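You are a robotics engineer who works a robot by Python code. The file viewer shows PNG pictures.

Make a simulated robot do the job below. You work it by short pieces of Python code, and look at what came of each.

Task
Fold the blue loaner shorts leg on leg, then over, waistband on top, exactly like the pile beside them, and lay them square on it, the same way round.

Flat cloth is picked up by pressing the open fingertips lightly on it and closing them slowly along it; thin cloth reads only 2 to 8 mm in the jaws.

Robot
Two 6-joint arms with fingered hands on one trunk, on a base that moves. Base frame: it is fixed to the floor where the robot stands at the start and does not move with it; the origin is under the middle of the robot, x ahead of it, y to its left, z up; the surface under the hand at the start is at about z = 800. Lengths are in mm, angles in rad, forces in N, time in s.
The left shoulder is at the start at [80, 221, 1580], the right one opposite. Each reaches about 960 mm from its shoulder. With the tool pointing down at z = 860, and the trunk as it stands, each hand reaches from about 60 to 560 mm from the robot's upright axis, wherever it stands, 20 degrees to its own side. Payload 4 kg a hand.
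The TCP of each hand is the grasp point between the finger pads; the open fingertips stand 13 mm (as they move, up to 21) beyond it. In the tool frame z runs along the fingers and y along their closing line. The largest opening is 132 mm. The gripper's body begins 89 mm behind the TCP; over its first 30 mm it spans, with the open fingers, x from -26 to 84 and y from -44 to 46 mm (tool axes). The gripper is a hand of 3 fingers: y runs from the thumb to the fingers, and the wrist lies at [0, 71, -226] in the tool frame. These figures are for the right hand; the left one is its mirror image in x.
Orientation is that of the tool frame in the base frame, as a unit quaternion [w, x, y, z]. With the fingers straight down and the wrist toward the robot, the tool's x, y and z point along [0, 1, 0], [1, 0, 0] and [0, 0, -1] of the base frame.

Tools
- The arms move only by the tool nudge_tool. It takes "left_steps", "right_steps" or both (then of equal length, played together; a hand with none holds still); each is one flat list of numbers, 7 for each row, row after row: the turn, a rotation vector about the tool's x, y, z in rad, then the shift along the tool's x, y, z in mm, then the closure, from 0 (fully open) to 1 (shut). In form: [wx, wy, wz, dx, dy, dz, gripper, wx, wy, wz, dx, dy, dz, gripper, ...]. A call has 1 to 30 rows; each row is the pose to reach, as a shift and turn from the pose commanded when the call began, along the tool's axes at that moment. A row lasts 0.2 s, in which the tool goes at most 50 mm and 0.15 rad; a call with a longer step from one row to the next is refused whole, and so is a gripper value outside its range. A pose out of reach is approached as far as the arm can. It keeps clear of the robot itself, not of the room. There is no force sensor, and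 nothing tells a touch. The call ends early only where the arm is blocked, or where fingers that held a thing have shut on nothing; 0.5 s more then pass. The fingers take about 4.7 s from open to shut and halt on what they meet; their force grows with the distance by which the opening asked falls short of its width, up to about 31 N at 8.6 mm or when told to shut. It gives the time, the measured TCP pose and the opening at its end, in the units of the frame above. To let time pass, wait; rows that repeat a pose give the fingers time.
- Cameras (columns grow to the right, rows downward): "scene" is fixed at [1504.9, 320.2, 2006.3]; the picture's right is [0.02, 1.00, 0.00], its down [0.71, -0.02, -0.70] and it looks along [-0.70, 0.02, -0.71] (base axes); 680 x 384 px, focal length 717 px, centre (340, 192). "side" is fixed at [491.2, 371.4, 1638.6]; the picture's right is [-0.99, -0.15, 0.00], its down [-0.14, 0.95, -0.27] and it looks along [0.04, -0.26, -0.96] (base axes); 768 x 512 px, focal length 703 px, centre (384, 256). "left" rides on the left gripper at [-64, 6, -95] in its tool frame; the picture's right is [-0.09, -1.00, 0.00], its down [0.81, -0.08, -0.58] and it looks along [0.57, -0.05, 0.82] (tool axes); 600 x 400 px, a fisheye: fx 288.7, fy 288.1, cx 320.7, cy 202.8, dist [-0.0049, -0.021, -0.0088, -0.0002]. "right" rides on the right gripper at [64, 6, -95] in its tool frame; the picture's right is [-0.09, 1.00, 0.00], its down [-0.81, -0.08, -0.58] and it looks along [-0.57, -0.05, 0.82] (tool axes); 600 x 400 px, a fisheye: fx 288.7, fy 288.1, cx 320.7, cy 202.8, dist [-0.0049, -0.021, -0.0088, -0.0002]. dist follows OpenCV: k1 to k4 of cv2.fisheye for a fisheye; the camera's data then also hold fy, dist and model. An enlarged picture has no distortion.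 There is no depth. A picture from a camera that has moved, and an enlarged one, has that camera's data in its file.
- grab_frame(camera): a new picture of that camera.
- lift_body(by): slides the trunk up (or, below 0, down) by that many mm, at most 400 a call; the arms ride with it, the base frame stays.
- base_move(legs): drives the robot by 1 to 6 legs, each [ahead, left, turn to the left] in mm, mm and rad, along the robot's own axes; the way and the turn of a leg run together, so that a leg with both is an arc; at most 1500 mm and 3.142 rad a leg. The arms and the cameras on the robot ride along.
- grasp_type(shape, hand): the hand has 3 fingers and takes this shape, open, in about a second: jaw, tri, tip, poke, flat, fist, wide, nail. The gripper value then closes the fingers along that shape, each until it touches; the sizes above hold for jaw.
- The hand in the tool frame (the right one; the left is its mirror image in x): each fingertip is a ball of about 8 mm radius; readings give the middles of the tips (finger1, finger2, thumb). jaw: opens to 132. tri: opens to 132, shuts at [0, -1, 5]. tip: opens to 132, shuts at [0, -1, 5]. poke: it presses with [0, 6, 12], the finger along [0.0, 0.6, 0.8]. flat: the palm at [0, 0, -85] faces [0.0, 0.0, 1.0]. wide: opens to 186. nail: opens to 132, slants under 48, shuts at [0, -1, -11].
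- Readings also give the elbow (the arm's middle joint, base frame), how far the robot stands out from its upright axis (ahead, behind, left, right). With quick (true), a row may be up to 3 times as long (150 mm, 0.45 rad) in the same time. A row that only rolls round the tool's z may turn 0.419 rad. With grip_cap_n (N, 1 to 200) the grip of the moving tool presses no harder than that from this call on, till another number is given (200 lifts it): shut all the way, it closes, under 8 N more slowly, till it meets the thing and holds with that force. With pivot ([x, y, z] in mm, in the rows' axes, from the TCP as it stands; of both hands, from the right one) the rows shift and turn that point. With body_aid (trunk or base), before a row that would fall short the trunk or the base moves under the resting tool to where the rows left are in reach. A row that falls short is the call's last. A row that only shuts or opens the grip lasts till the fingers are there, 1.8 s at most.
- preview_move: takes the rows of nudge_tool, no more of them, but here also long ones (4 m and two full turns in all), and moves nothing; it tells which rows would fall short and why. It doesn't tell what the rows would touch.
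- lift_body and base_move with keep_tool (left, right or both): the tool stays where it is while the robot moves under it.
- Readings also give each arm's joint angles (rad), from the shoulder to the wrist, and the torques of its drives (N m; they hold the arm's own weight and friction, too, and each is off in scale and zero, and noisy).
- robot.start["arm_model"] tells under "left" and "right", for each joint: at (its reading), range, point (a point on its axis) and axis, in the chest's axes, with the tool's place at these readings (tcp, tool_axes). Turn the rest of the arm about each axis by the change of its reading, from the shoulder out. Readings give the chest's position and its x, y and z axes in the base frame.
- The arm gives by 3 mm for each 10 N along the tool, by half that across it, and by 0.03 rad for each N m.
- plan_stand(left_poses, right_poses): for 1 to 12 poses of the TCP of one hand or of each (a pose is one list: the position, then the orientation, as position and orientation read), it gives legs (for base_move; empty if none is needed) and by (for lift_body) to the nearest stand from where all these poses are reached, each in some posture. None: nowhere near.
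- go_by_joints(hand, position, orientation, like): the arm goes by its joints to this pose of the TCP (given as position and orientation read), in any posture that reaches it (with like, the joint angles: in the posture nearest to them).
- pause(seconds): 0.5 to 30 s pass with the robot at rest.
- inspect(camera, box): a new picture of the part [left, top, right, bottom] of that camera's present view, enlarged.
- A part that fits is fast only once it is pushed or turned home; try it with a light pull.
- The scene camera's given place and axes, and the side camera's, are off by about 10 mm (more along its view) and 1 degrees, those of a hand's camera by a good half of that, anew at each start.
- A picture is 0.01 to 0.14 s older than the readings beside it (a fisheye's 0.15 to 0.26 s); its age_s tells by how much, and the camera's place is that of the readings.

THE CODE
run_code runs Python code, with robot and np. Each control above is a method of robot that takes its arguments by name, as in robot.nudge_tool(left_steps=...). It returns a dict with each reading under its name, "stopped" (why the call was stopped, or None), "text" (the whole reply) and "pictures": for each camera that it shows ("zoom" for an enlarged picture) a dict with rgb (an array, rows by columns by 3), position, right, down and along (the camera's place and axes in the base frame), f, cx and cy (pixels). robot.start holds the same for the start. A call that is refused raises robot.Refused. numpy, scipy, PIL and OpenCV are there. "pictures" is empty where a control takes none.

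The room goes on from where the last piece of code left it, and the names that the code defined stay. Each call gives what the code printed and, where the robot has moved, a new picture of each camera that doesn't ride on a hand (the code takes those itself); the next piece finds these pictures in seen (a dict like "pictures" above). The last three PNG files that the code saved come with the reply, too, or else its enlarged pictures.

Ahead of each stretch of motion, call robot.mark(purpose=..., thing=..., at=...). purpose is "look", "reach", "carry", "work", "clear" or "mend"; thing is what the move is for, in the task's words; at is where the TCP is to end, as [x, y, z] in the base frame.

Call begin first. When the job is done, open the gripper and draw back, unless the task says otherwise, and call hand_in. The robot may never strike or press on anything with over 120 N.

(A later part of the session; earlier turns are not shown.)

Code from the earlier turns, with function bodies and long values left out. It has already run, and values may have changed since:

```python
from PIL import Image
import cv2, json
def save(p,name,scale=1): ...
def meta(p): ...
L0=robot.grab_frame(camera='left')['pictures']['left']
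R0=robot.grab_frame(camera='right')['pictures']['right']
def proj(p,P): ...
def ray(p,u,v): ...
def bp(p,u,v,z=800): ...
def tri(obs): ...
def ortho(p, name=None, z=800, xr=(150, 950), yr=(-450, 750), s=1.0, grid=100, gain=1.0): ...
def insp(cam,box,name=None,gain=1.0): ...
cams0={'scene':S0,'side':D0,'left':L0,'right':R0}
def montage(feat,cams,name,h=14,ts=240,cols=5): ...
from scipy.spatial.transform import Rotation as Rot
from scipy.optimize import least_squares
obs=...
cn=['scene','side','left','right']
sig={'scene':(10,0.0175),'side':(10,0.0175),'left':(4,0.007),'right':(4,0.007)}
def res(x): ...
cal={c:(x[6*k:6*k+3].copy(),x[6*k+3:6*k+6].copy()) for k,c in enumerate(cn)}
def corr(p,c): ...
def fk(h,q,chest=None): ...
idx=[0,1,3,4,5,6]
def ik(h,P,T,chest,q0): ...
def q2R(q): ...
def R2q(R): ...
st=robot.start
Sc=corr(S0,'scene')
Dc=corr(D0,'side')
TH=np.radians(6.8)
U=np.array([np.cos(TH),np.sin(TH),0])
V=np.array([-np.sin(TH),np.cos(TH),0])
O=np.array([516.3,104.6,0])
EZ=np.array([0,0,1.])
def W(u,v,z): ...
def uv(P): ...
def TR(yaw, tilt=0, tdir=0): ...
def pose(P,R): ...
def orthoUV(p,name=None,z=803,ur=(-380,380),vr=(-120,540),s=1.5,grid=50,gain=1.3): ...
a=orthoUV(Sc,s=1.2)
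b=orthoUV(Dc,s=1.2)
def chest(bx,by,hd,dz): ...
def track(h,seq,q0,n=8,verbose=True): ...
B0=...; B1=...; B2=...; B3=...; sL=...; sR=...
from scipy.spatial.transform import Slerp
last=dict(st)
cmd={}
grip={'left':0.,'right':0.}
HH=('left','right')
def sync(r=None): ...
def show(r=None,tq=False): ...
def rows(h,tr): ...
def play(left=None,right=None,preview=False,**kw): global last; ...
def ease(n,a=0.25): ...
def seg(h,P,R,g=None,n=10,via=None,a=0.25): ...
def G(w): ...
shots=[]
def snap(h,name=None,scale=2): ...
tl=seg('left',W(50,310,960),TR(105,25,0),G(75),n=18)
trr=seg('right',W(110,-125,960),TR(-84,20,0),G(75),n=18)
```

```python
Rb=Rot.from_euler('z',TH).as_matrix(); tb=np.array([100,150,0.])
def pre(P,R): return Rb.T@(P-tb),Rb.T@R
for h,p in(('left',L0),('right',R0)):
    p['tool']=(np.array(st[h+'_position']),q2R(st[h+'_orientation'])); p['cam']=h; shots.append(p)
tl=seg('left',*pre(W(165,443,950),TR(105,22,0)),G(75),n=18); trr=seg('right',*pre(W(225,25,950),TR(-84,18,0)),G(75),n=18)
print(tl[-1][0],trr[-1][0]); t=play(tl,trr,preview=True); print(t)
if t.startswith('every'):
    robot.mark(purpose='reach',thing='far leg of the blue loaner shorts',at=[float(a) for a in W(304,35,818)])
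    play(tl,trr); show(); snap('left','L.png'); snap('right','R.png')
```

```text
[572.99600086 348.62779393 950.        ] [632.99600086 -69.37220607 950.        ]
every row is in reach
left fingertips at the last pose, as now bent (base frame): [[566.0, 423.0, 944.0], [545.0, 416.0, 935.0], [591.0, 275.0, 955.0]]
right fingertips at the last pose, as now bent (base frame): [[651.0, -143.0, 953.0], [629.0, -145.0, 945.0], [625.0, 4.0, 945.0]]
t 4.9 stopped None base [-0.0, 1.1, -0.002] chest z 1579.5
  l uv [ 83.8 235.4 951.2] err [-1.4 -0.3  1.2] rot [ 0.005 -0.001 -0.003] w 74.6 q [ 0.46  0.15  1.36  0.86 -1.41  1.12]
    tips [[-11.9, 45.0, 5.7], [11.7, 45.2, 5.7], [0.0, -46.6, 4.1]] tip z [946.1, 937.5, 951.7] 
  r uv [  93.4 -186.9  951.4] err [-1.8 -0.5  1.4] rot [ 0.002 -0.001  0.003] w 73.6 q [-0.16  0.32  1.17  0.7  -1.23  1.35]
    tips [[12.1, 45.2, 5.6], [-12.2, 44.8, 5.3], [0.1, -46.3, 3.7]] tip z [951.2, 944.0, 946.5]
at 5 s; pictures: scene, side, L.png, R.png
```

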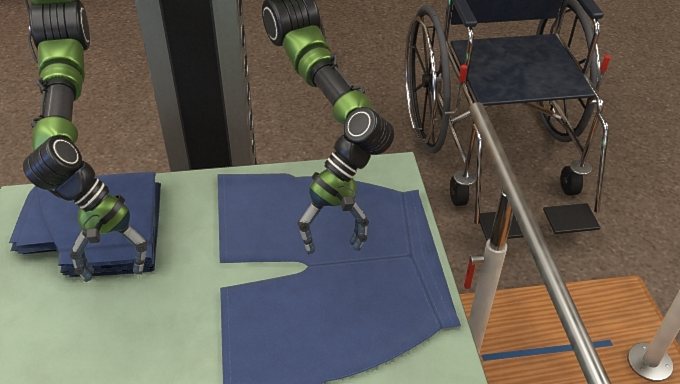

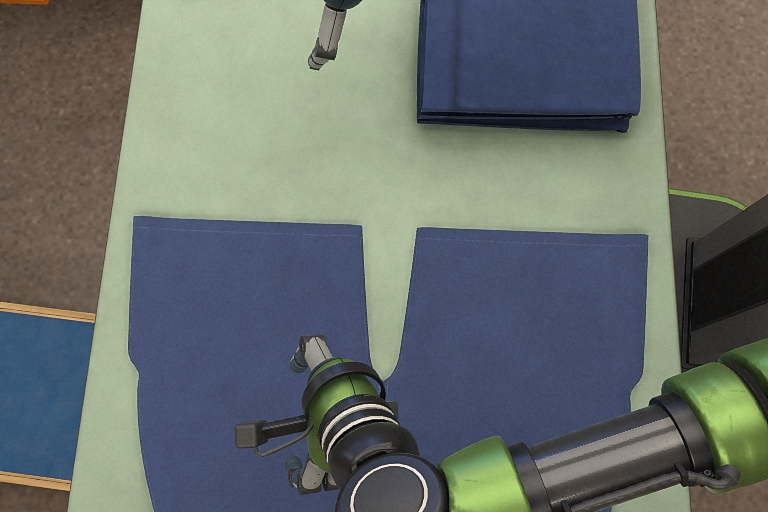

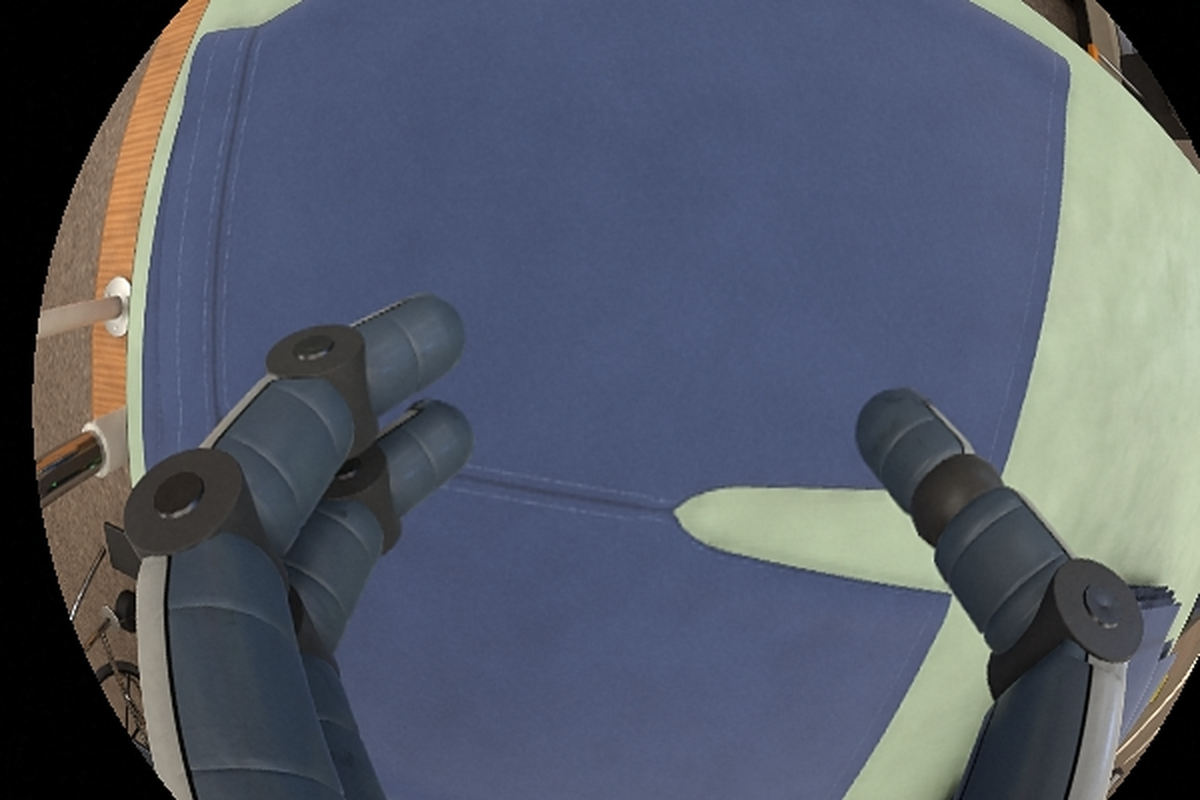

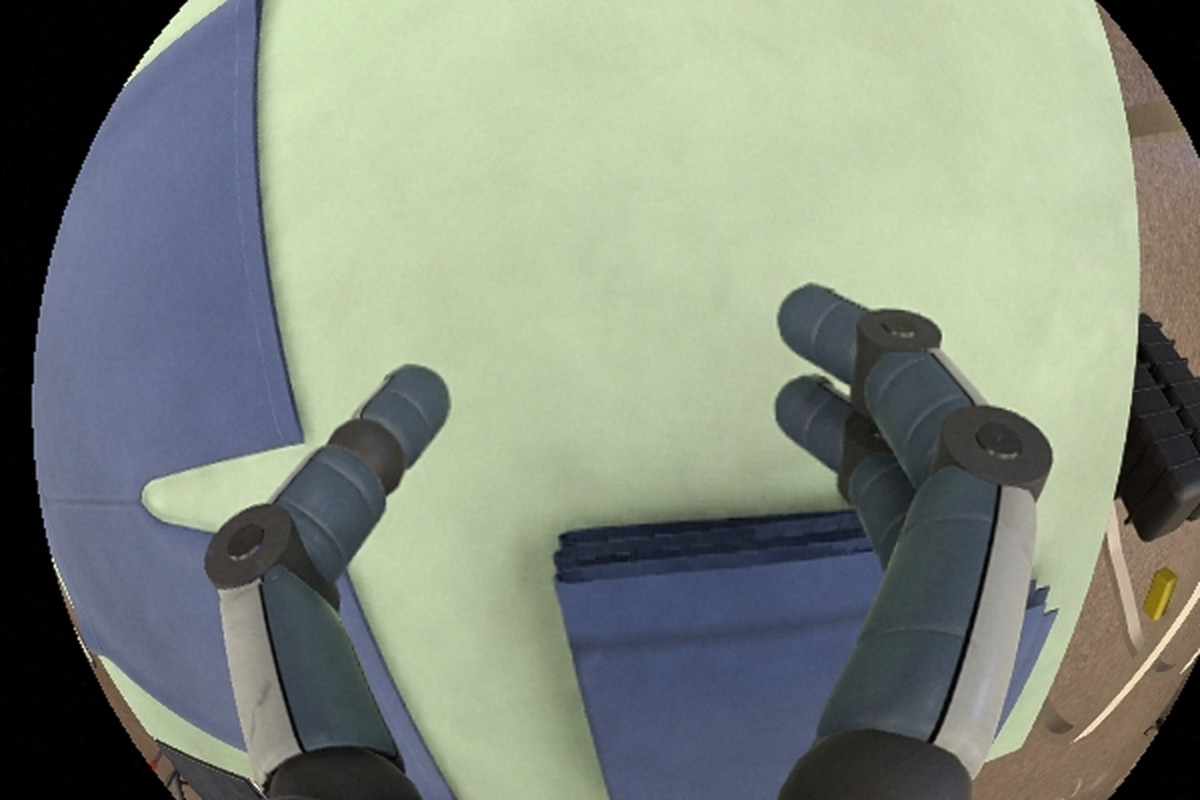

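```python
cams1={'scene':seen['scene'],'side':seen['side'],'left':shots[-2],'right':shots[-1]}
S1=seen['scene']; D1=seen['side']
feat1=[('A','side',417,227),('C','side',134,216),('D','side',648,235),('PI','side',422,112),('PF','side',638,114),
('F','left',101,17),('C','left',535,31),('E','left',337,256),('A','left',475,297),('WB','left',130,14),
('B','right',151,221),('E','right',71,248),('PI','right',279,291),('PH1','right',524,304),('WB','scene',440,328),('PI','scene',153,263),('PF','scene',155,173),('WC','scene',411,256)]
mo1=montage(feat1,cams1,'m.png',cols=6)
Zp=insp('side',[400,0,670,150],'a.png',1.4)
```

```text
at 5 s; pictures: m.png, a.png
```

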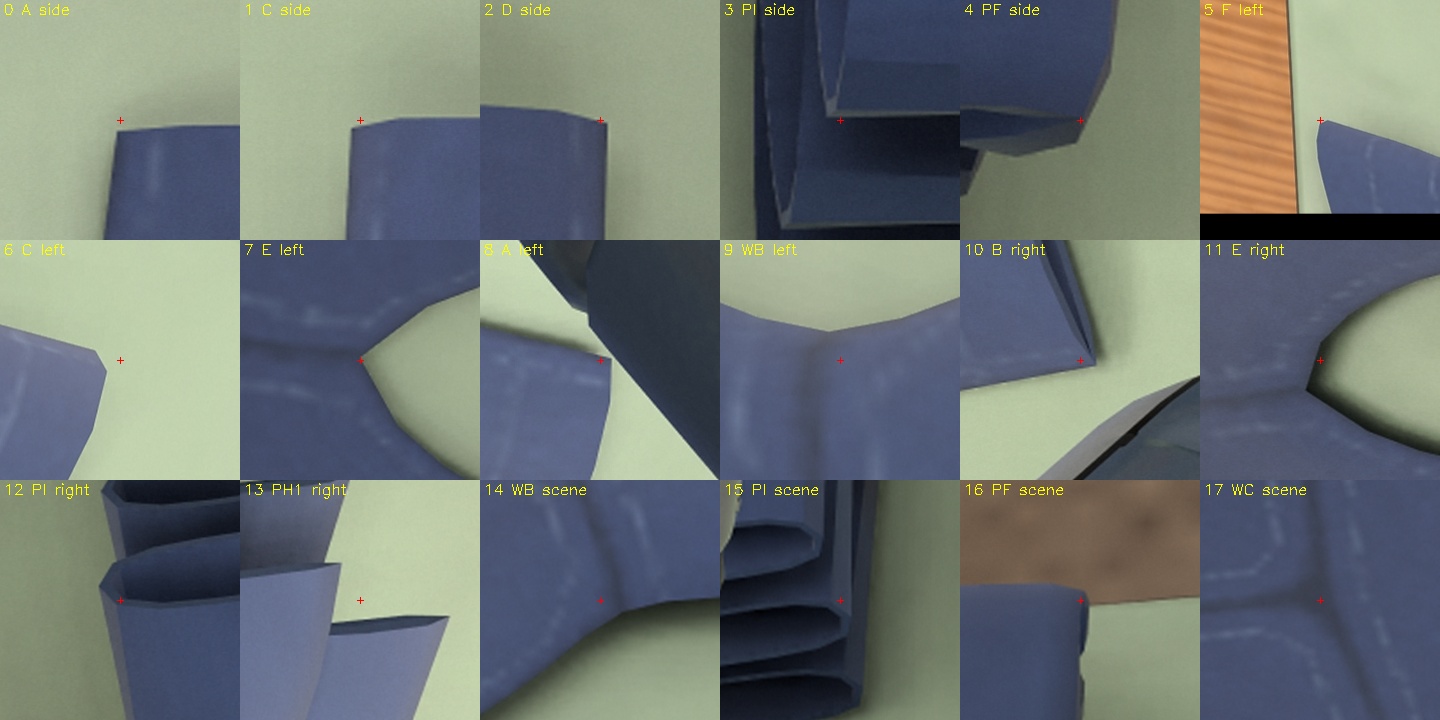

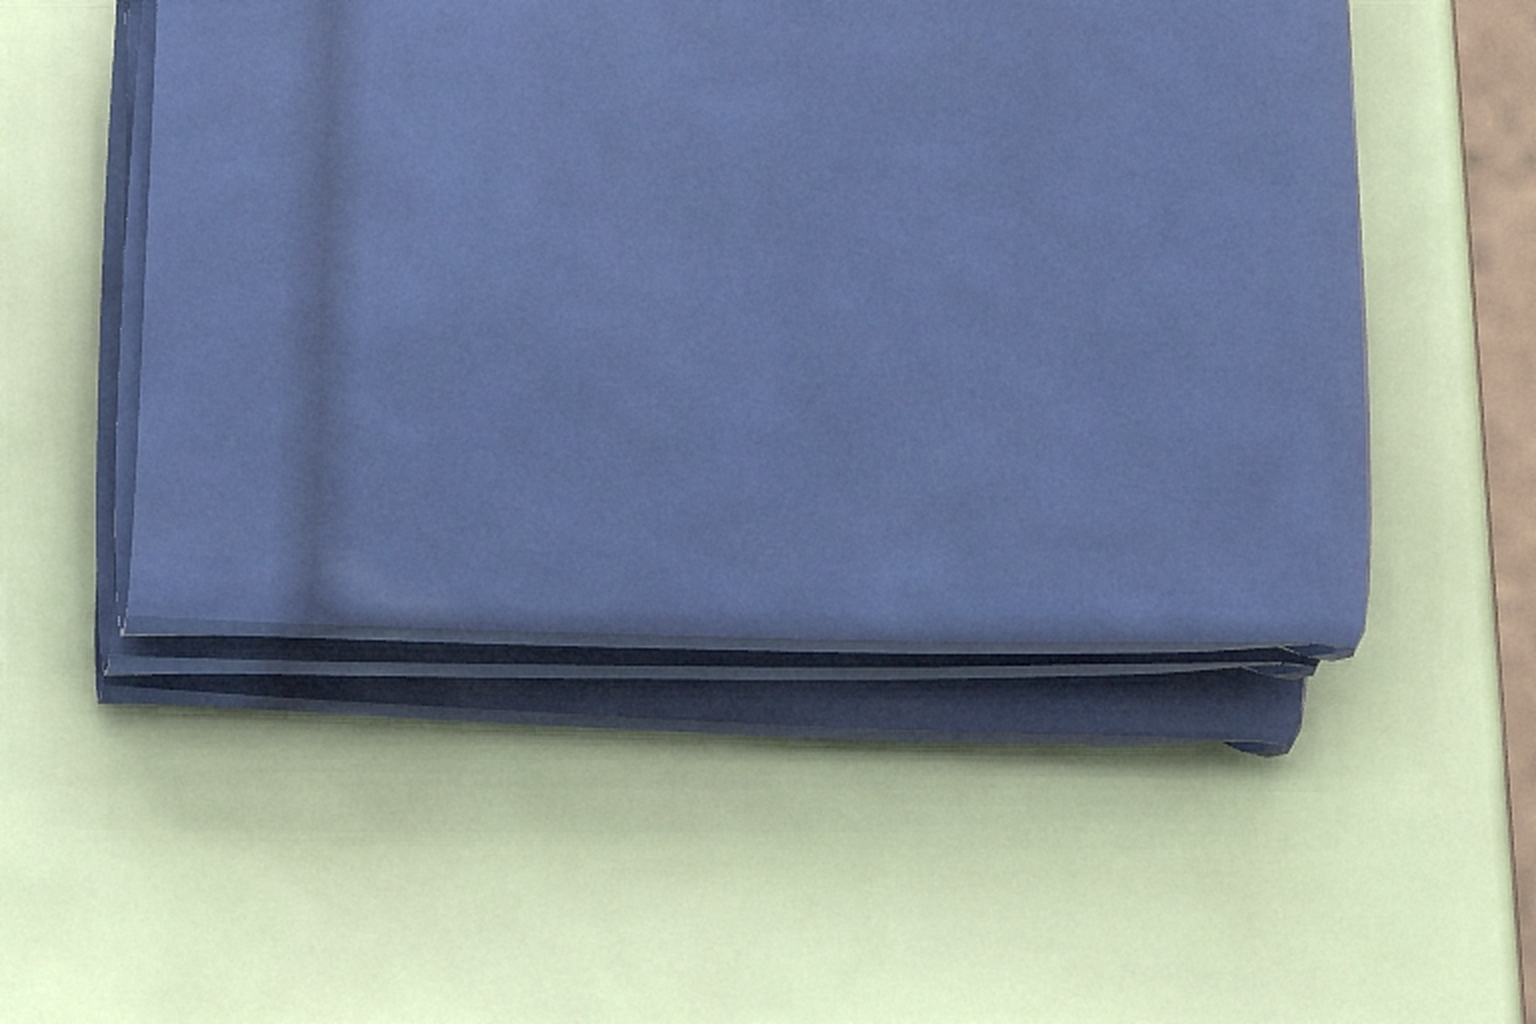

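```python
OB=[]
for n,c,d in obs: OB.append((n,c,np.array(cams0[c]['position']),d,cams0[c]['tool'][1] if c in HH else np.eye(3)))
def addpicks(feat,mo,cams,picks,ts=240):
    for i,pk in picks.items():
        z,ou,ov=mo[i]; c=feat[i][1]; n=pk[2] if len(pk)>2 else feat[i][0]
        OB.append((n,c,np.array(z['position']),ray(z,pk[0]%ts+ou,pk[1]%ts+ov),cams[c]['tool'][1] if c in HH else np.eye(3)))
addpicks(feat1,mo1,cams1,{0:(117,132),1:(351,129),2:(607,124),5:(1328,120),6:(95,351),7:(360,358),8:(611,358),9:(829,331),10:(1096,365),11:(1306,390),13:(449,616,'PH2'),14:(623,612)})
addpicks(feat1,mo1,cams1,{13:(341,563,'PH1')})
def BA(verbose=True):
    global cal,PT
    names=sorted({o[0] for o in OB if sum(p[0]==o[0] for p in OB)>1})
    def res(x):
        r=[]
        for k,c in enumerate(cn): r+=list(x[6*k:6*k+3]/sig[c][0])+list(x[6*k+3:6*k+6]/sig[c][1])
        for n,c,o,d,Rt in OB:
            if n not in names: continue
            k=cn.index(c); X=x[24+3*names.index(n):][:3]
            oo=o+Rt@x[6*k:6*k+3]; dd=Rot.from_rotvec(Rt@x[6*k+3:6*k+6]).apply(d)
            s=np.hypot(0.8,0.002*np.linalg.norm(X-o)*(c in HH))*(4 if n in('T3',) else 2 if n=='F' else 1)
            r+=list(np.cross(X-oo,dd)/s)
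        zs=[x[24+3*names.index(n)+2] for n in 'ABCDE']; r+=list((np.array(zs)-np.mean(zs))/1.5)
        return np.array(r)
    s=least_squares(res,np.r_[np.zeros(24),np.tile([500,0,800.],len(names))],loss='soft_l1'); x=s.x
    cal={c:(x[6*k:6*k+3].copy(),x[6*k+3:6*k+6].copy()) for k,c in enumerate(cn)}
    PT={n:x[24+3*i:27+3*i] for i,n in enumerate(names)}; sd=np.sqrt(np.diag(np.linalg.inv(s.jac.T@s.jac)))[24:].reshape(-1,3)
    if verbose:
        for c in cn: print(c,np.round(cal[c][0],1),np.round(np.degrees(cal[c][1]),2))
        for i,n in enumerate(names): print(n,np.round(PT[n],1),uv(PT[n]),np.round(sd[i],1))
        print('cost',s.cost,'max',np.abs(s.fun[24:]).max())
def corr(p,c,Rt=None):
    if c in HH and Rt is None: Rt=p['tool'][1] if 'tool' in p else q2R(last[c+'_orientation'])
    if c not in HH: Rt=np.eye(3)
    q=dict(p); t,w=cal[c]; R=Rot.from_rotvec(Rt@w); q['position']=np.array(p['position'])+Rt@t
    for k in('right','down','along'): q[k]=R.apply(np.array(p[k]))
    return q
BA()
# arc: chord turned by half the turn
half=Rot.from_euler('z',-TH/2).apply([100,149,0])
last=robot.base_move(legs=[[float(half[0]),float(half[1]),float(TH+0.002)]]); sync(); show(); print(last['text'][:300])
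```

```text
scene [-7.   1.8 -1.2] [0.95 0.81 0.04]
side [-0.2 -2.9 -8.1] [0.04 0.05 0.51]
left [ 0.6  1.6 11.5] [-0.53 -0.3   0.02]
right [ 2.5  6.  -6.5] [ 0.08 -0.11  0.1 ]
A [491.1 102.1 806. ] [-2.53e+01  5.00e-01  8.06e+02] [1.8 0.9 5.6]
B [557.9 110.  805.9] [4.200e+01 4.000e-01 8.059e+02] [1.8 0.8 5.6]
C [838.  142.6 807.5] [ 3.240e+02 -3.000e-01  8.075e+02] [3.2 1.3 5.7]
D [209.2  68.5 806.9] [-3.092e+02  5.000e-01  8.069e+02] [2.7 1.6 5.9]
E [502.4 292.5 805.5] [  8.4 188.2 805.5] [2.2 1.3 5.6]
F [665.1 600.9 814.2] [206.5 475.2 814.2] [3.9 3.  6.3]
PH1 [ 467.3 -331.7  838.1] [-100.3 -427.4  838.1] [2.  2.9 6.2]
PH2 [ 456.3 -351.5  834.7] [-113.6 -445.8  834.7] [2.1 3.  6.3]
PH3 [ 475.7 -330.4  822.3] [ -91.9 -427.1  822.3] [2.  2.9 6.4]
PH4 [ 465.5 -350.1  819.4] [-104.2 -445.5  819.4] [2.1 3.  6.5]
PW [ 524.5 -227.2  841.3] [ -31.1 -330.4  841.3] [1.6 2.3 6.1]
PW2 [ 531.  -225.   825.1] [ -24.5 -329.   825.1] [1.6 2.3 6.2]
T3 [ 242.1 -445.7  799.2] [-337.4 -514.   799.2] [10.8  8.7 12. ]
WB [670.7 561.8 812.8] [207.4 435.7 812.8] [3.6 2.4 6.1]
cost 8.910365965680212 max 0.7649565365475913
t 7.3 stopped None base [101.3, 145.4, 0.124] chest z 1579.5
  l uv [163.3 438.1 951.7] err [0. 0. 0.] rot [0. 0. 0.] w 74.9 q [ 0.47  0.15  1.35  0.87 -1.41  1.12]
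    tips [[-11.9, 45.0, 5.7], [11.7, 45.2, 5.7], [0.0, -46.6, 4.1]] tip z [946.2, 937.7, 952.6] 
  r uv [223.8  20.7 951.8] err [0. 0. 0.] rot [0. 0. 0.] w 73.6 q [-0.16  0.32  1.17  0.7  -1.23  1.35]
    tips [[12.1, 45.2, 5.6], [-12.2, 44.8, 5.3], [0.1, -46.3, 3.7]] tip z [951.6, 944.3, 946.9] 
time: 7.3
left_position: [626.6, 559.0, 951.7]
left_orientation: [0.191, -0.186, 0.964, -0.015]
left_gripper_width: 74.9
left_shape: jaw
left_fingertips: [[-11.9, 45.0, 5.7], [11.7, 45.2, 5.7], [0.0, -46.6, 4.1]]
left_joint angles: [0.466, 0.154, 0.0, 1.353, 0.871, -1.414, 1.121]
left_joint torques:
at 7 s; pictures: scene, side
```

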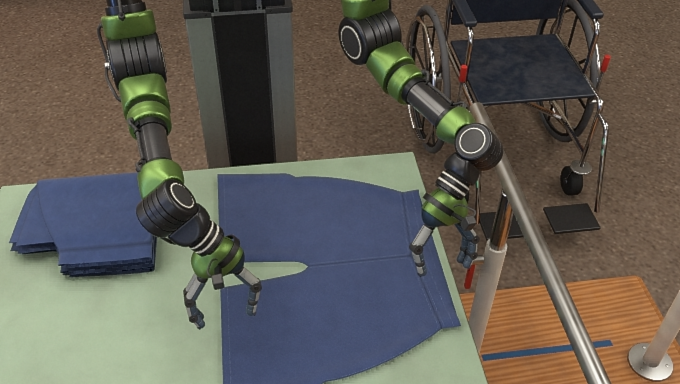

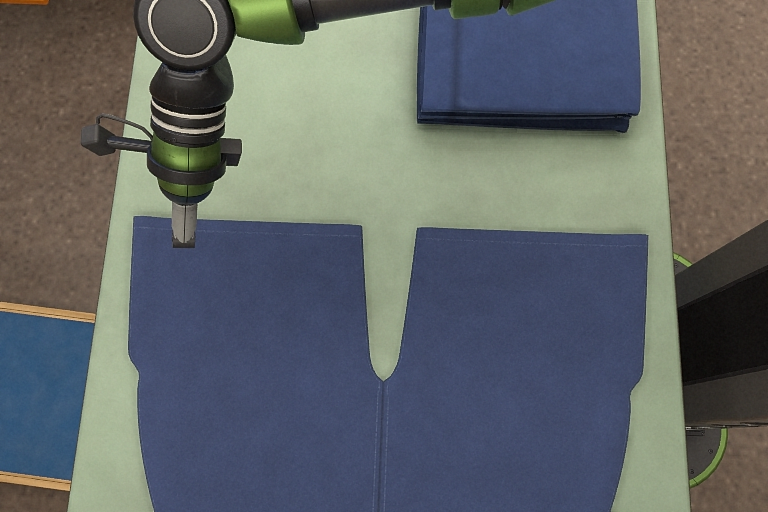

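```python
np.set_printoptions(suppress=True,linewidth=160)
last=robot.lift_body(by=-250,keep_tool='both'); show(); sync()
L2=snap('left','L.png'); R2=snap('right','R.png')
for p in (L0,R0): p['tips']=st[p['cam']+'_fingertips']
for p in (L2,R2): p['tips']=last[p['cam']+'_fingertips']
def tiptiles(ps,name,useCal=False):
    tiles=[]
    for p in ps:
        P,R=p['tool']; q=corr(p,p['cam']) if useCal else p
        for t in p['tips']:
            X=P+R@np.array(t); c=proj(q,X); S=5; h=28
            M=np.float32([[S,0,S*(h-c[0])],[0,S,S*(h-c[1])]])
            im=cv2.warpAffine(np.ascontiguousarray(p['rgb']),M,(2*h*S,2*h*S),flags=cv2.INTER_CUBIC); im=np.clip(im*1.5,0,255).astype(np.uint8)
            d=X-q['position']; d/=np.linalg.norm(d); e1=np.cross(d,[0,0,1.]); e1/=np.linalg.norm(e1); e2=np.cross(d,e1)
            for a in np.linspace(0,2*np.pi,24,endpoint=False):
                w=(proj(q,X+8*(np.cos(a)*e1+np.sin(a)*e2))-c+h)*S; cv2.circle(im,(int(w[0]),int(w[1])),1,(255,0,0),-1)
            tiles.append(im)
    Image.fromarray(np.vstack([np.hstack(tiles[i:i+6]) for i in range(0,len(tiles),6)])).save(name)
tiptiles([L0,L2,R0,R2],'m.png')
```

```text
t 11.7 stopped None base [101.3, 145.4, 0.124] chest z 1329.7
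  l uv [164.1 438.6 951.6] err [ 0.7  0.5 -0.1] rot [0. 0. 0.] w 74.9 q [ 0.47  0.27  1.95  0.91 -1.87  1.67]
    tips [[-11.9, 45.0, 5.7], [11.7, 45.2, 5.7], [0.0, -46.6, 4.1]] tip z [946.1, 937.6, 952.5] 
  r uv [224.4  22.  952.4] err [0.4 1.3 0.6] rot [0. 0. 0.] w 73.6 q [-0.16  0.43  1.76  0.67 -1.78  1.79]
    tips [[12.1, 45.2, 5.6], [-12.2, 44.8, 5.3], [0.1, -46.3, 3.7]] tip z [952.2, 944.9, 947.5]
at 12 s; pictures: scene, side, L.png, R.png, m.png
```

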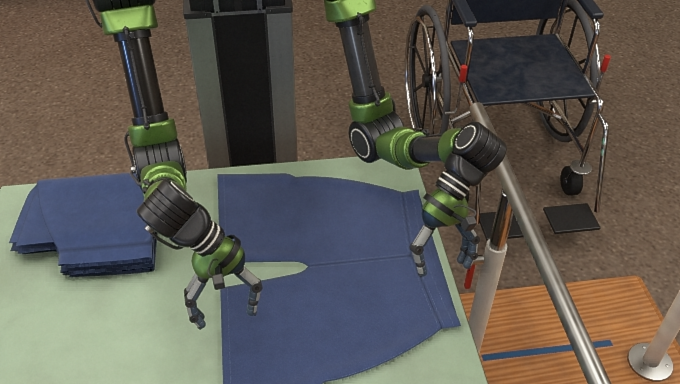

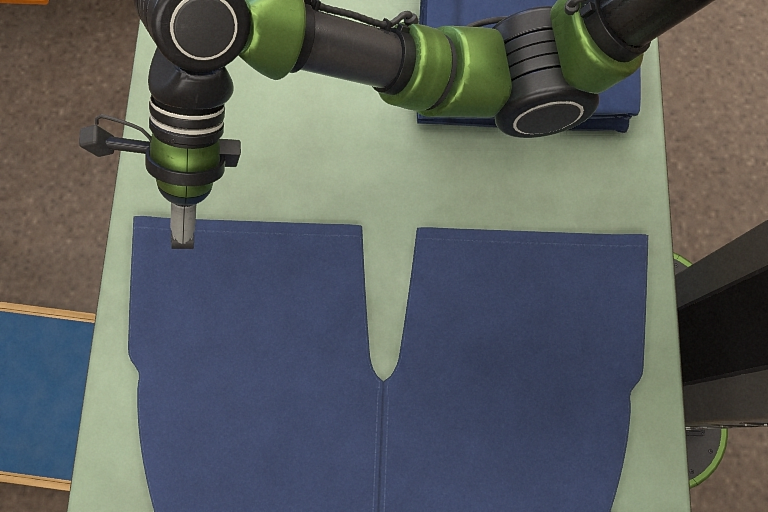

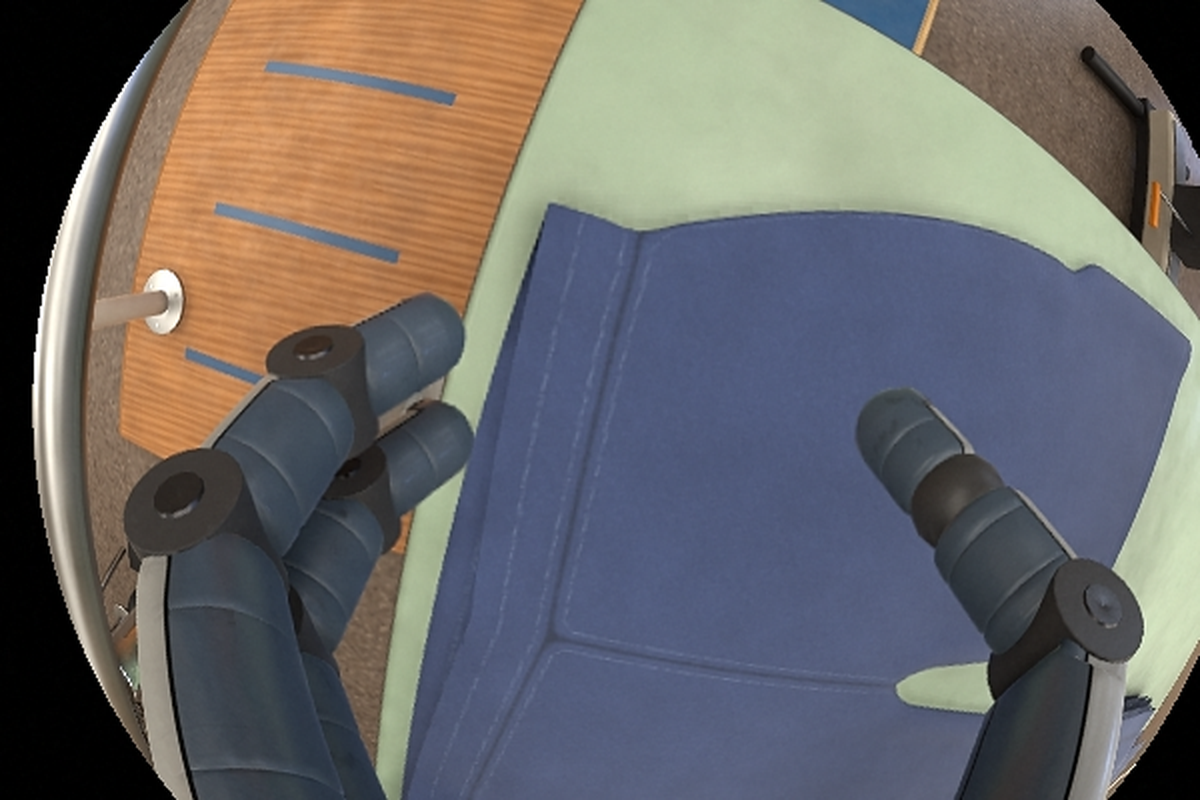

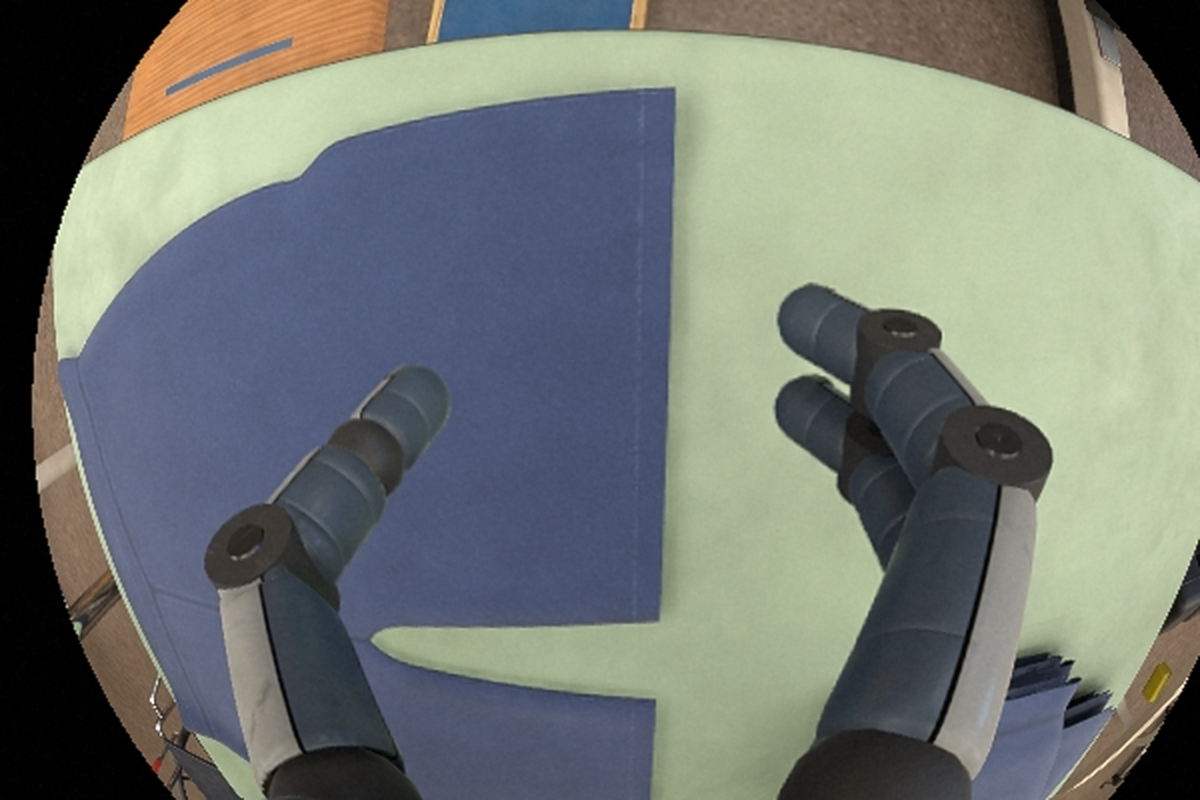

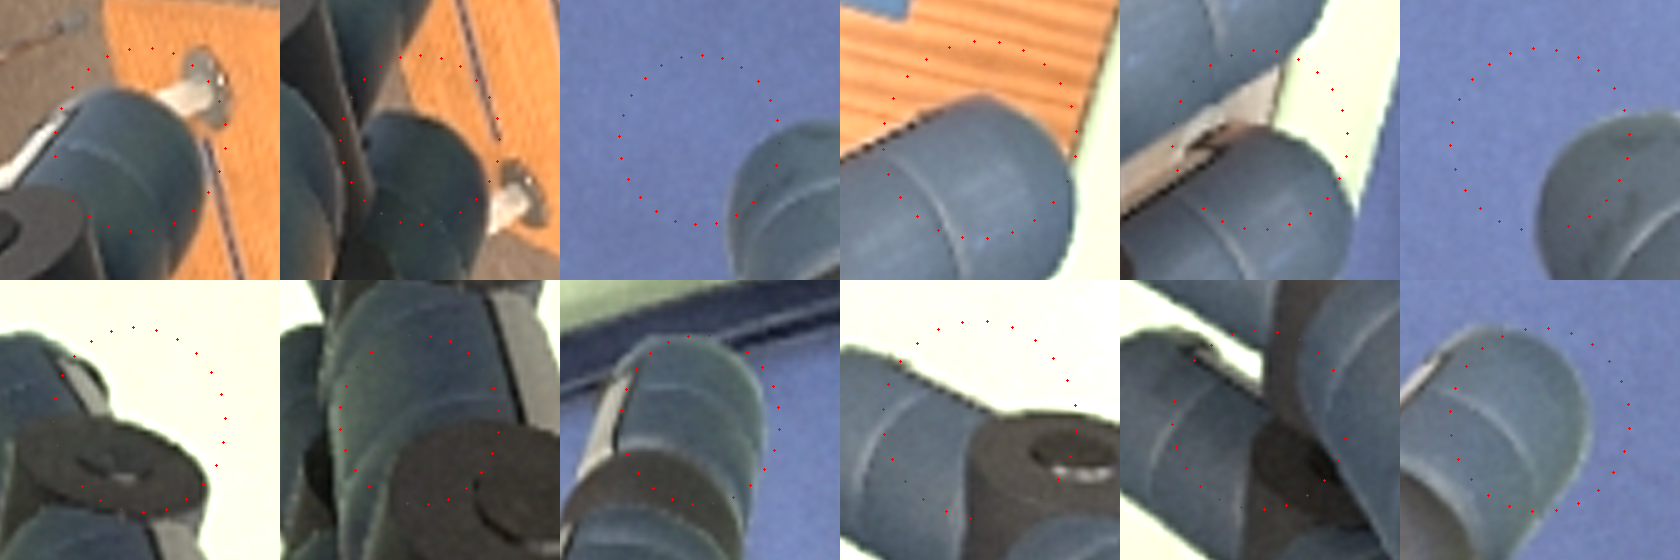

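```python
TO=[]
def addtip(p,i,uvpx=None,tile=None):
    P,R=p['tool']; X=P+R@np.array(p['tips'][i])
    if tile is not None: uvpx=proj(p,X)+(np.array(tile)-140)/5
    TO.append((p['cam'],R.T@(np.array(p['position'])-P),R.T@ray(p,*uvpx),np.array(p['tips'][i])))
for p,i,t in[(L0,0,(115,182)),(L0,1,(128,192)),(L0,2,(255,210)),(L2,0,(137,200)),(L2,1,(148,215)),(L2,2,(232,210)),(R2,2,(107,132)),(R0,2,(127,133))]: addtip(p,i,tile=t)
for p,i,t in[(R2,0,(407,160)),(R2,1,(404,204.5)),(R0,0,(467,156.5)),(R0,1,(459,199))]: addtip(p,i,uvpx=np.array(t)-0.25)
cams2={'scene':seen['scene'],'side':seen['side'],'left':L2,'right':R2}
feat2=[('F','left',275,102),('WB','left',319,116),('WC','left',276,320),('E','left',448,345),('N','left',537,135),('C','right',338,44),('B','right',330,310),('A','right',328,350),('E','right',186,320),('N','right',150,89),('N','side',138,374),('WC','scene',411,256)]
mo2=montage(feat2,cams2,'m.png',cols=6)
```

```text
at 12 s; pictures: m.png
```

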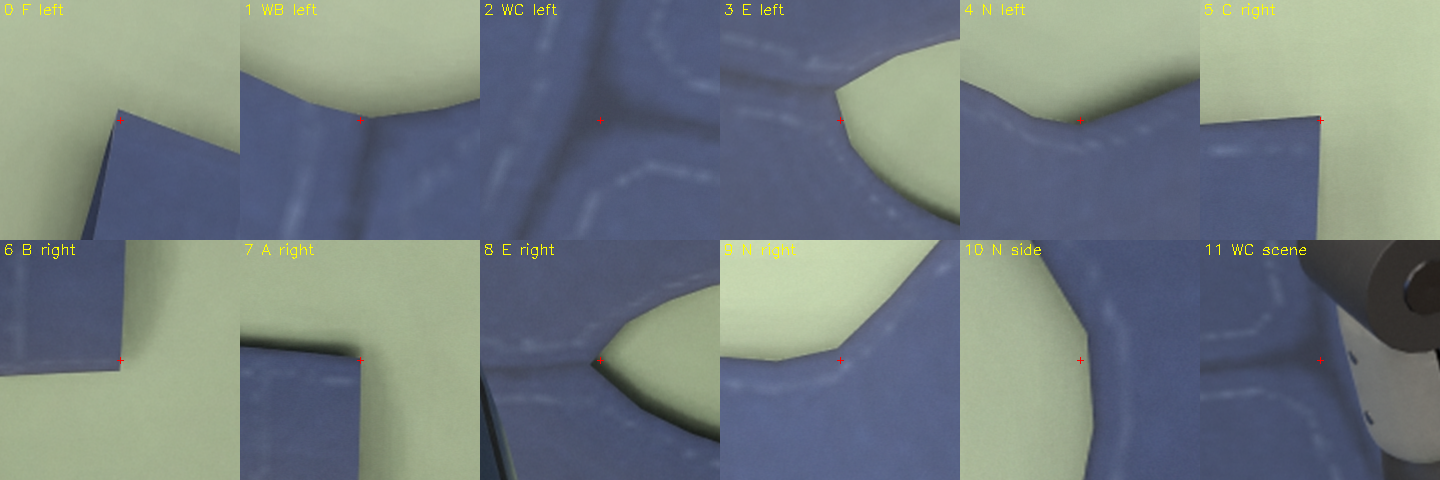

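```python
addpicks(feat2,mo2,cams2,{0:(118,109),1:(372,118),2:(600,112),3:(835,92),4:(1078,125),5:(1320,116),6:(120,371),7:(361,357),8:(591,364),9:(838,348),10:(1087,334),11:(1318,353)})
def BA(verbose=True):
    global cal,PT
    names=sorted({o[0] for o in OB if sum(p[0]==o[0] for p in OB)>1})
    def res(x):
        r=[]
        for k,c in enumerate(cn): r+=list(x[6*k:6*k+3]/(sig[c][0]*1.3))+list(x[6*k+3:6*k+6]/sig[c][1])
        for n,c,o,d,Rt in OB:
            if n not in names: continue
            k=cn.index(c); X=x[24+3*names.index(n):][:3]
            oo=o+Rt@x[6*k:6*k+3]; dd=Rot.from_rotvec(Rt@x[6*k+3:6*k+6]).apply(d)
            s=np.hypot(0.8,0.002*np.linalg.norm(X-o)*(c in HH))*(4 if n in('T3',) else 1.5 if n in('F','N') else 1)
            r+=list(np.cross(X-oo,dd)/s)
        for c,o,d,X in TO:
            k=cn.index(c); r+=list(np.cross(X-o-x[6*k:6*k+3],Rot.from_rotvec(x[6*k+3:6*k+6]).apply(d))/1.0)
        zs=[x[24+3*names.index(n)+2] for n in 'ABCDE']; r+=list((np.array(zs)-np.mean(zs))/1.5)
        return np.array(r)
    s=least_squares(res,np.r_[np.zeros(24),np.tile([500,0,800.],len(names))],loss='soft_l1'); x=s.x
    cal={c:(x[6*k:6*k+3].copy(),x[6*k+3:6*k+6].copy()) for k,c in enumerate(cn)}
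    PT={n:x[24+3*i:27+3*i] for i,n in enumerate(names)}; sd=np.sqrt(np.diag(np.linalg.inv(s.jac.T@s.jac)))[24:].reshape(-1,3)
    if verbose:
        for c in cn: print(c,np.round(cal[c][0],1),np.round(np.degrees(cal[c][1]),2))
        for i,n in enumerate(names): print(n,np.round(PT[n],1),uv(PT[n]),np.round(sd[i],1))
        print('cost',s.cost,'max',np.abs(s.fun[24:]).max())
BA(); tiptiles([L0,L2,R0,R2],'m.png',True)
```

```text
scene [-1.3  7.5  6.1] [0.76 0.75 0.01]
side [-0.3 -1.6 -4.1] [0.12 0.04 0.48]
left [ 2.9  4.  11.7] [-0.39 -0.6  -0.07]
right [ 4.7  8.  -7.3] [ 0.14 -0.43  0.13]
A [491.1 103.  804.5] [-25.2   1.4 804.5] [0.9 0.7 1.4]
B [558.4 110.7 804.8] [ 42.5   1.1 804.8] [0.7 0.6 1.3]
C [839.9 143.5 806.7] [325.9   0.3 806.7] [1.1 0.8 1.7]
D [207.5  69.3 805.7] [-310.8    1.5  805.7] [2.2 1.3 1.9]
E [502.5 294.5 804.5] [  8.7 190.2 804.5] [0.8 0.7 1.2]
F [665.7 605.6 810. ] [207.6 479.7 810. ] [1.1 1.2 2. ]
N [787.4 329.1 805.7] [295.8 190.9 805.7] [1.2 1.2 1.9]
PH1 [ 468.3 -332.7  840.4] [ -99.5 -428.6  840.4] [1.7 2.1 2.5]
PH2 [ 457.3 -352.7  837. ] [-112.8 -447.1  837. ] [1.8 2.2 2.5]
PH3 [ 476.6 -331.6  824.3] [ -91.  -428.4  824.3] [1.7 2.1 2.6]
PH4 [ 466.5 -351.3  821.5] [-103.5 -446.8  821.5] [1.8 2.2 2.7]
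PW [ 525.7 -227.8  842.9] [ -30.  -331.2  842.9] [1.4 1.8 2.3]
PW2 [ 532.2 -225.7  826.6] [ -23.3 -329.8  826.6] [1.4 1.7 2.4]
T3 [ 242.4 -447.   801.9] [-337.3 -515.3  801.9] [10.6  8.6 10.2]
WB [670.9 566.1 808.4] [208.1 440.  808.4] [1.  0.9 1.8]
WC [476.9 521.7 808.6] [ 10.3 418.9 808.6] [2.8 1.  3.7]
cost 17.247573012610918 max 1.2602641720883923
at 12 s; pictures: m.png
```

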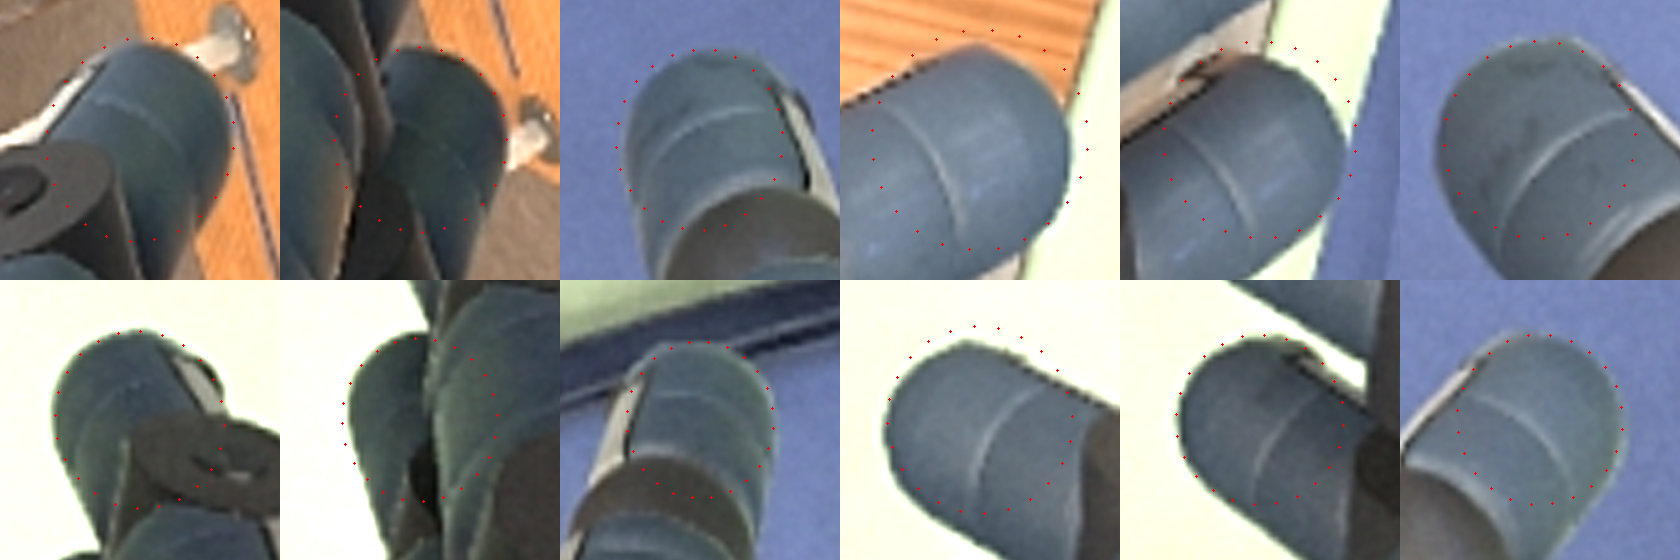

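```python
O=np.array([524.7,106.8,0]); print({n:uv(PT[n]).tolist() for n in 'ABCDEFN'})
def lev(R,deg=1.4): return R@Rot.from_euler('x',-np.radians(deg)).as_matrix()
RL=lev(TR(103.5)); RR=lev(TR(-85))
print([ (RL@np.array(t))[2].round(1) for t in([0,30,5.6],[0,-30,4.1])])
PL=W(192,441,833); PR=W(300.5,37,833)
tl=seg('left',PL,RL,G(44),n=11,via=W(190,440,890)); trr=seg('right',PR,RR,G(44),n=11,via=W(295,35,890))
t=play(tl,trr,preview=True); print(t)
if t.startswith('every'):
    robot.mark(purpose='reach',thing='far leg of the blue loaner shorts',at=[float(a) for a in W(300.5,37,815)])
    play(tl,trr); show(tq=True); L3=snap('left'); R3=snap('right')
def overlay(p,name,pts=(),z=806,scale=2):
    q=corr(p,p['cam']); im=cv2.resize(np.clip(p['rgb']*1.25,0,255).astype(np.uint8),None,fx=scale,fy=scale,interpolation=cv2.INTER_CUBIC); P,R=p['tool']
    for t in last[p['cam']+'_fingertips']:
        X=P+R@np.array(t); X[2]=z; c=(proj(q,X)+0.5)*scale; cv2.drawMarker(im,(int(c[0]),int(c[1])),(255,0,0),cv2.MARKER_CROSS,10,1)
    for X in pts:
        c=(proj(q,X)+0.5)*scale; cv2.circle(im,(int(c[0]),int(c[1])),4,(255,255,0),1)
    Image.fromarray(im).save(name)
overlay(L3,'L.png',[PT['F'],PT['WB']]); overlay(R3,'R.png',[PT['C'],PT['N']])
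```

```text
{'A': [-33.8, 0.2, 804.5], 'B': [33.9, -0.1, 804.8], 'C': [317.3, -0.9, 806.7], 'D': [-319.4, 0.3, 805.7], 'E': [0.1, 189.0, 804.5], 'F': [199.0, 478.6, 810.0], 'N': [287.2, 189.7, 805.7]}
[np.float64(-4.9), np.float64(-4.8)]
every row is in reach
left fingertips at the last pose, as now bent (base frame): [[658.0, 614.0, 828.0], [636.0, 606.0, 828.0], [679.0, 525.0, 827.0]]
right fingertips at the last pose, as now bent (base frame): [[840.0, 137.0, 828.0], [816.0, 132.0, 828.0], [810.0, 223.0, 827.0]]
t 14.3 stopped None base [101.3, 145.4, 0.124] chest z 1329.7
  l uv [191.8 441.4 832.6] err [-0.2  0.4 -0.4] rot [ 0.005 -0.004  0.004] w 43.2 q [ 0.36  0.47  1.36  0.7  -1.84  1.63]
    tips [[-11.7, 30.1, 4.8], [12.2, 30.6, 4.7], [-0.4, -31.0, 5.2]] tip z [828.7, 828.7, 826.6] ('tq', [0.29, 19.73, -0.41, 7.99, 0.31, -0.01, -0.11])
  r uv [301.   36.3 832.1] err [ 0.6 -0.6 -0.9] rot [-0.002  0.002  0.003] w 42.9 q [-0.16  0.85  0.7   0.67 -1.5   1.61]
    tips [[12.4, 29.6, 5.4], [-11.9, 30.1, 4.8], [0.2, -31.2, 4.6]] tip z [827.4, 828.1, 826.7] ('tq', [0.98, 32.51, -0.65, 7.3, 0.61, -0.08, -0.15])
at 14 s; pictures: scene, side, L.png, R.png
```

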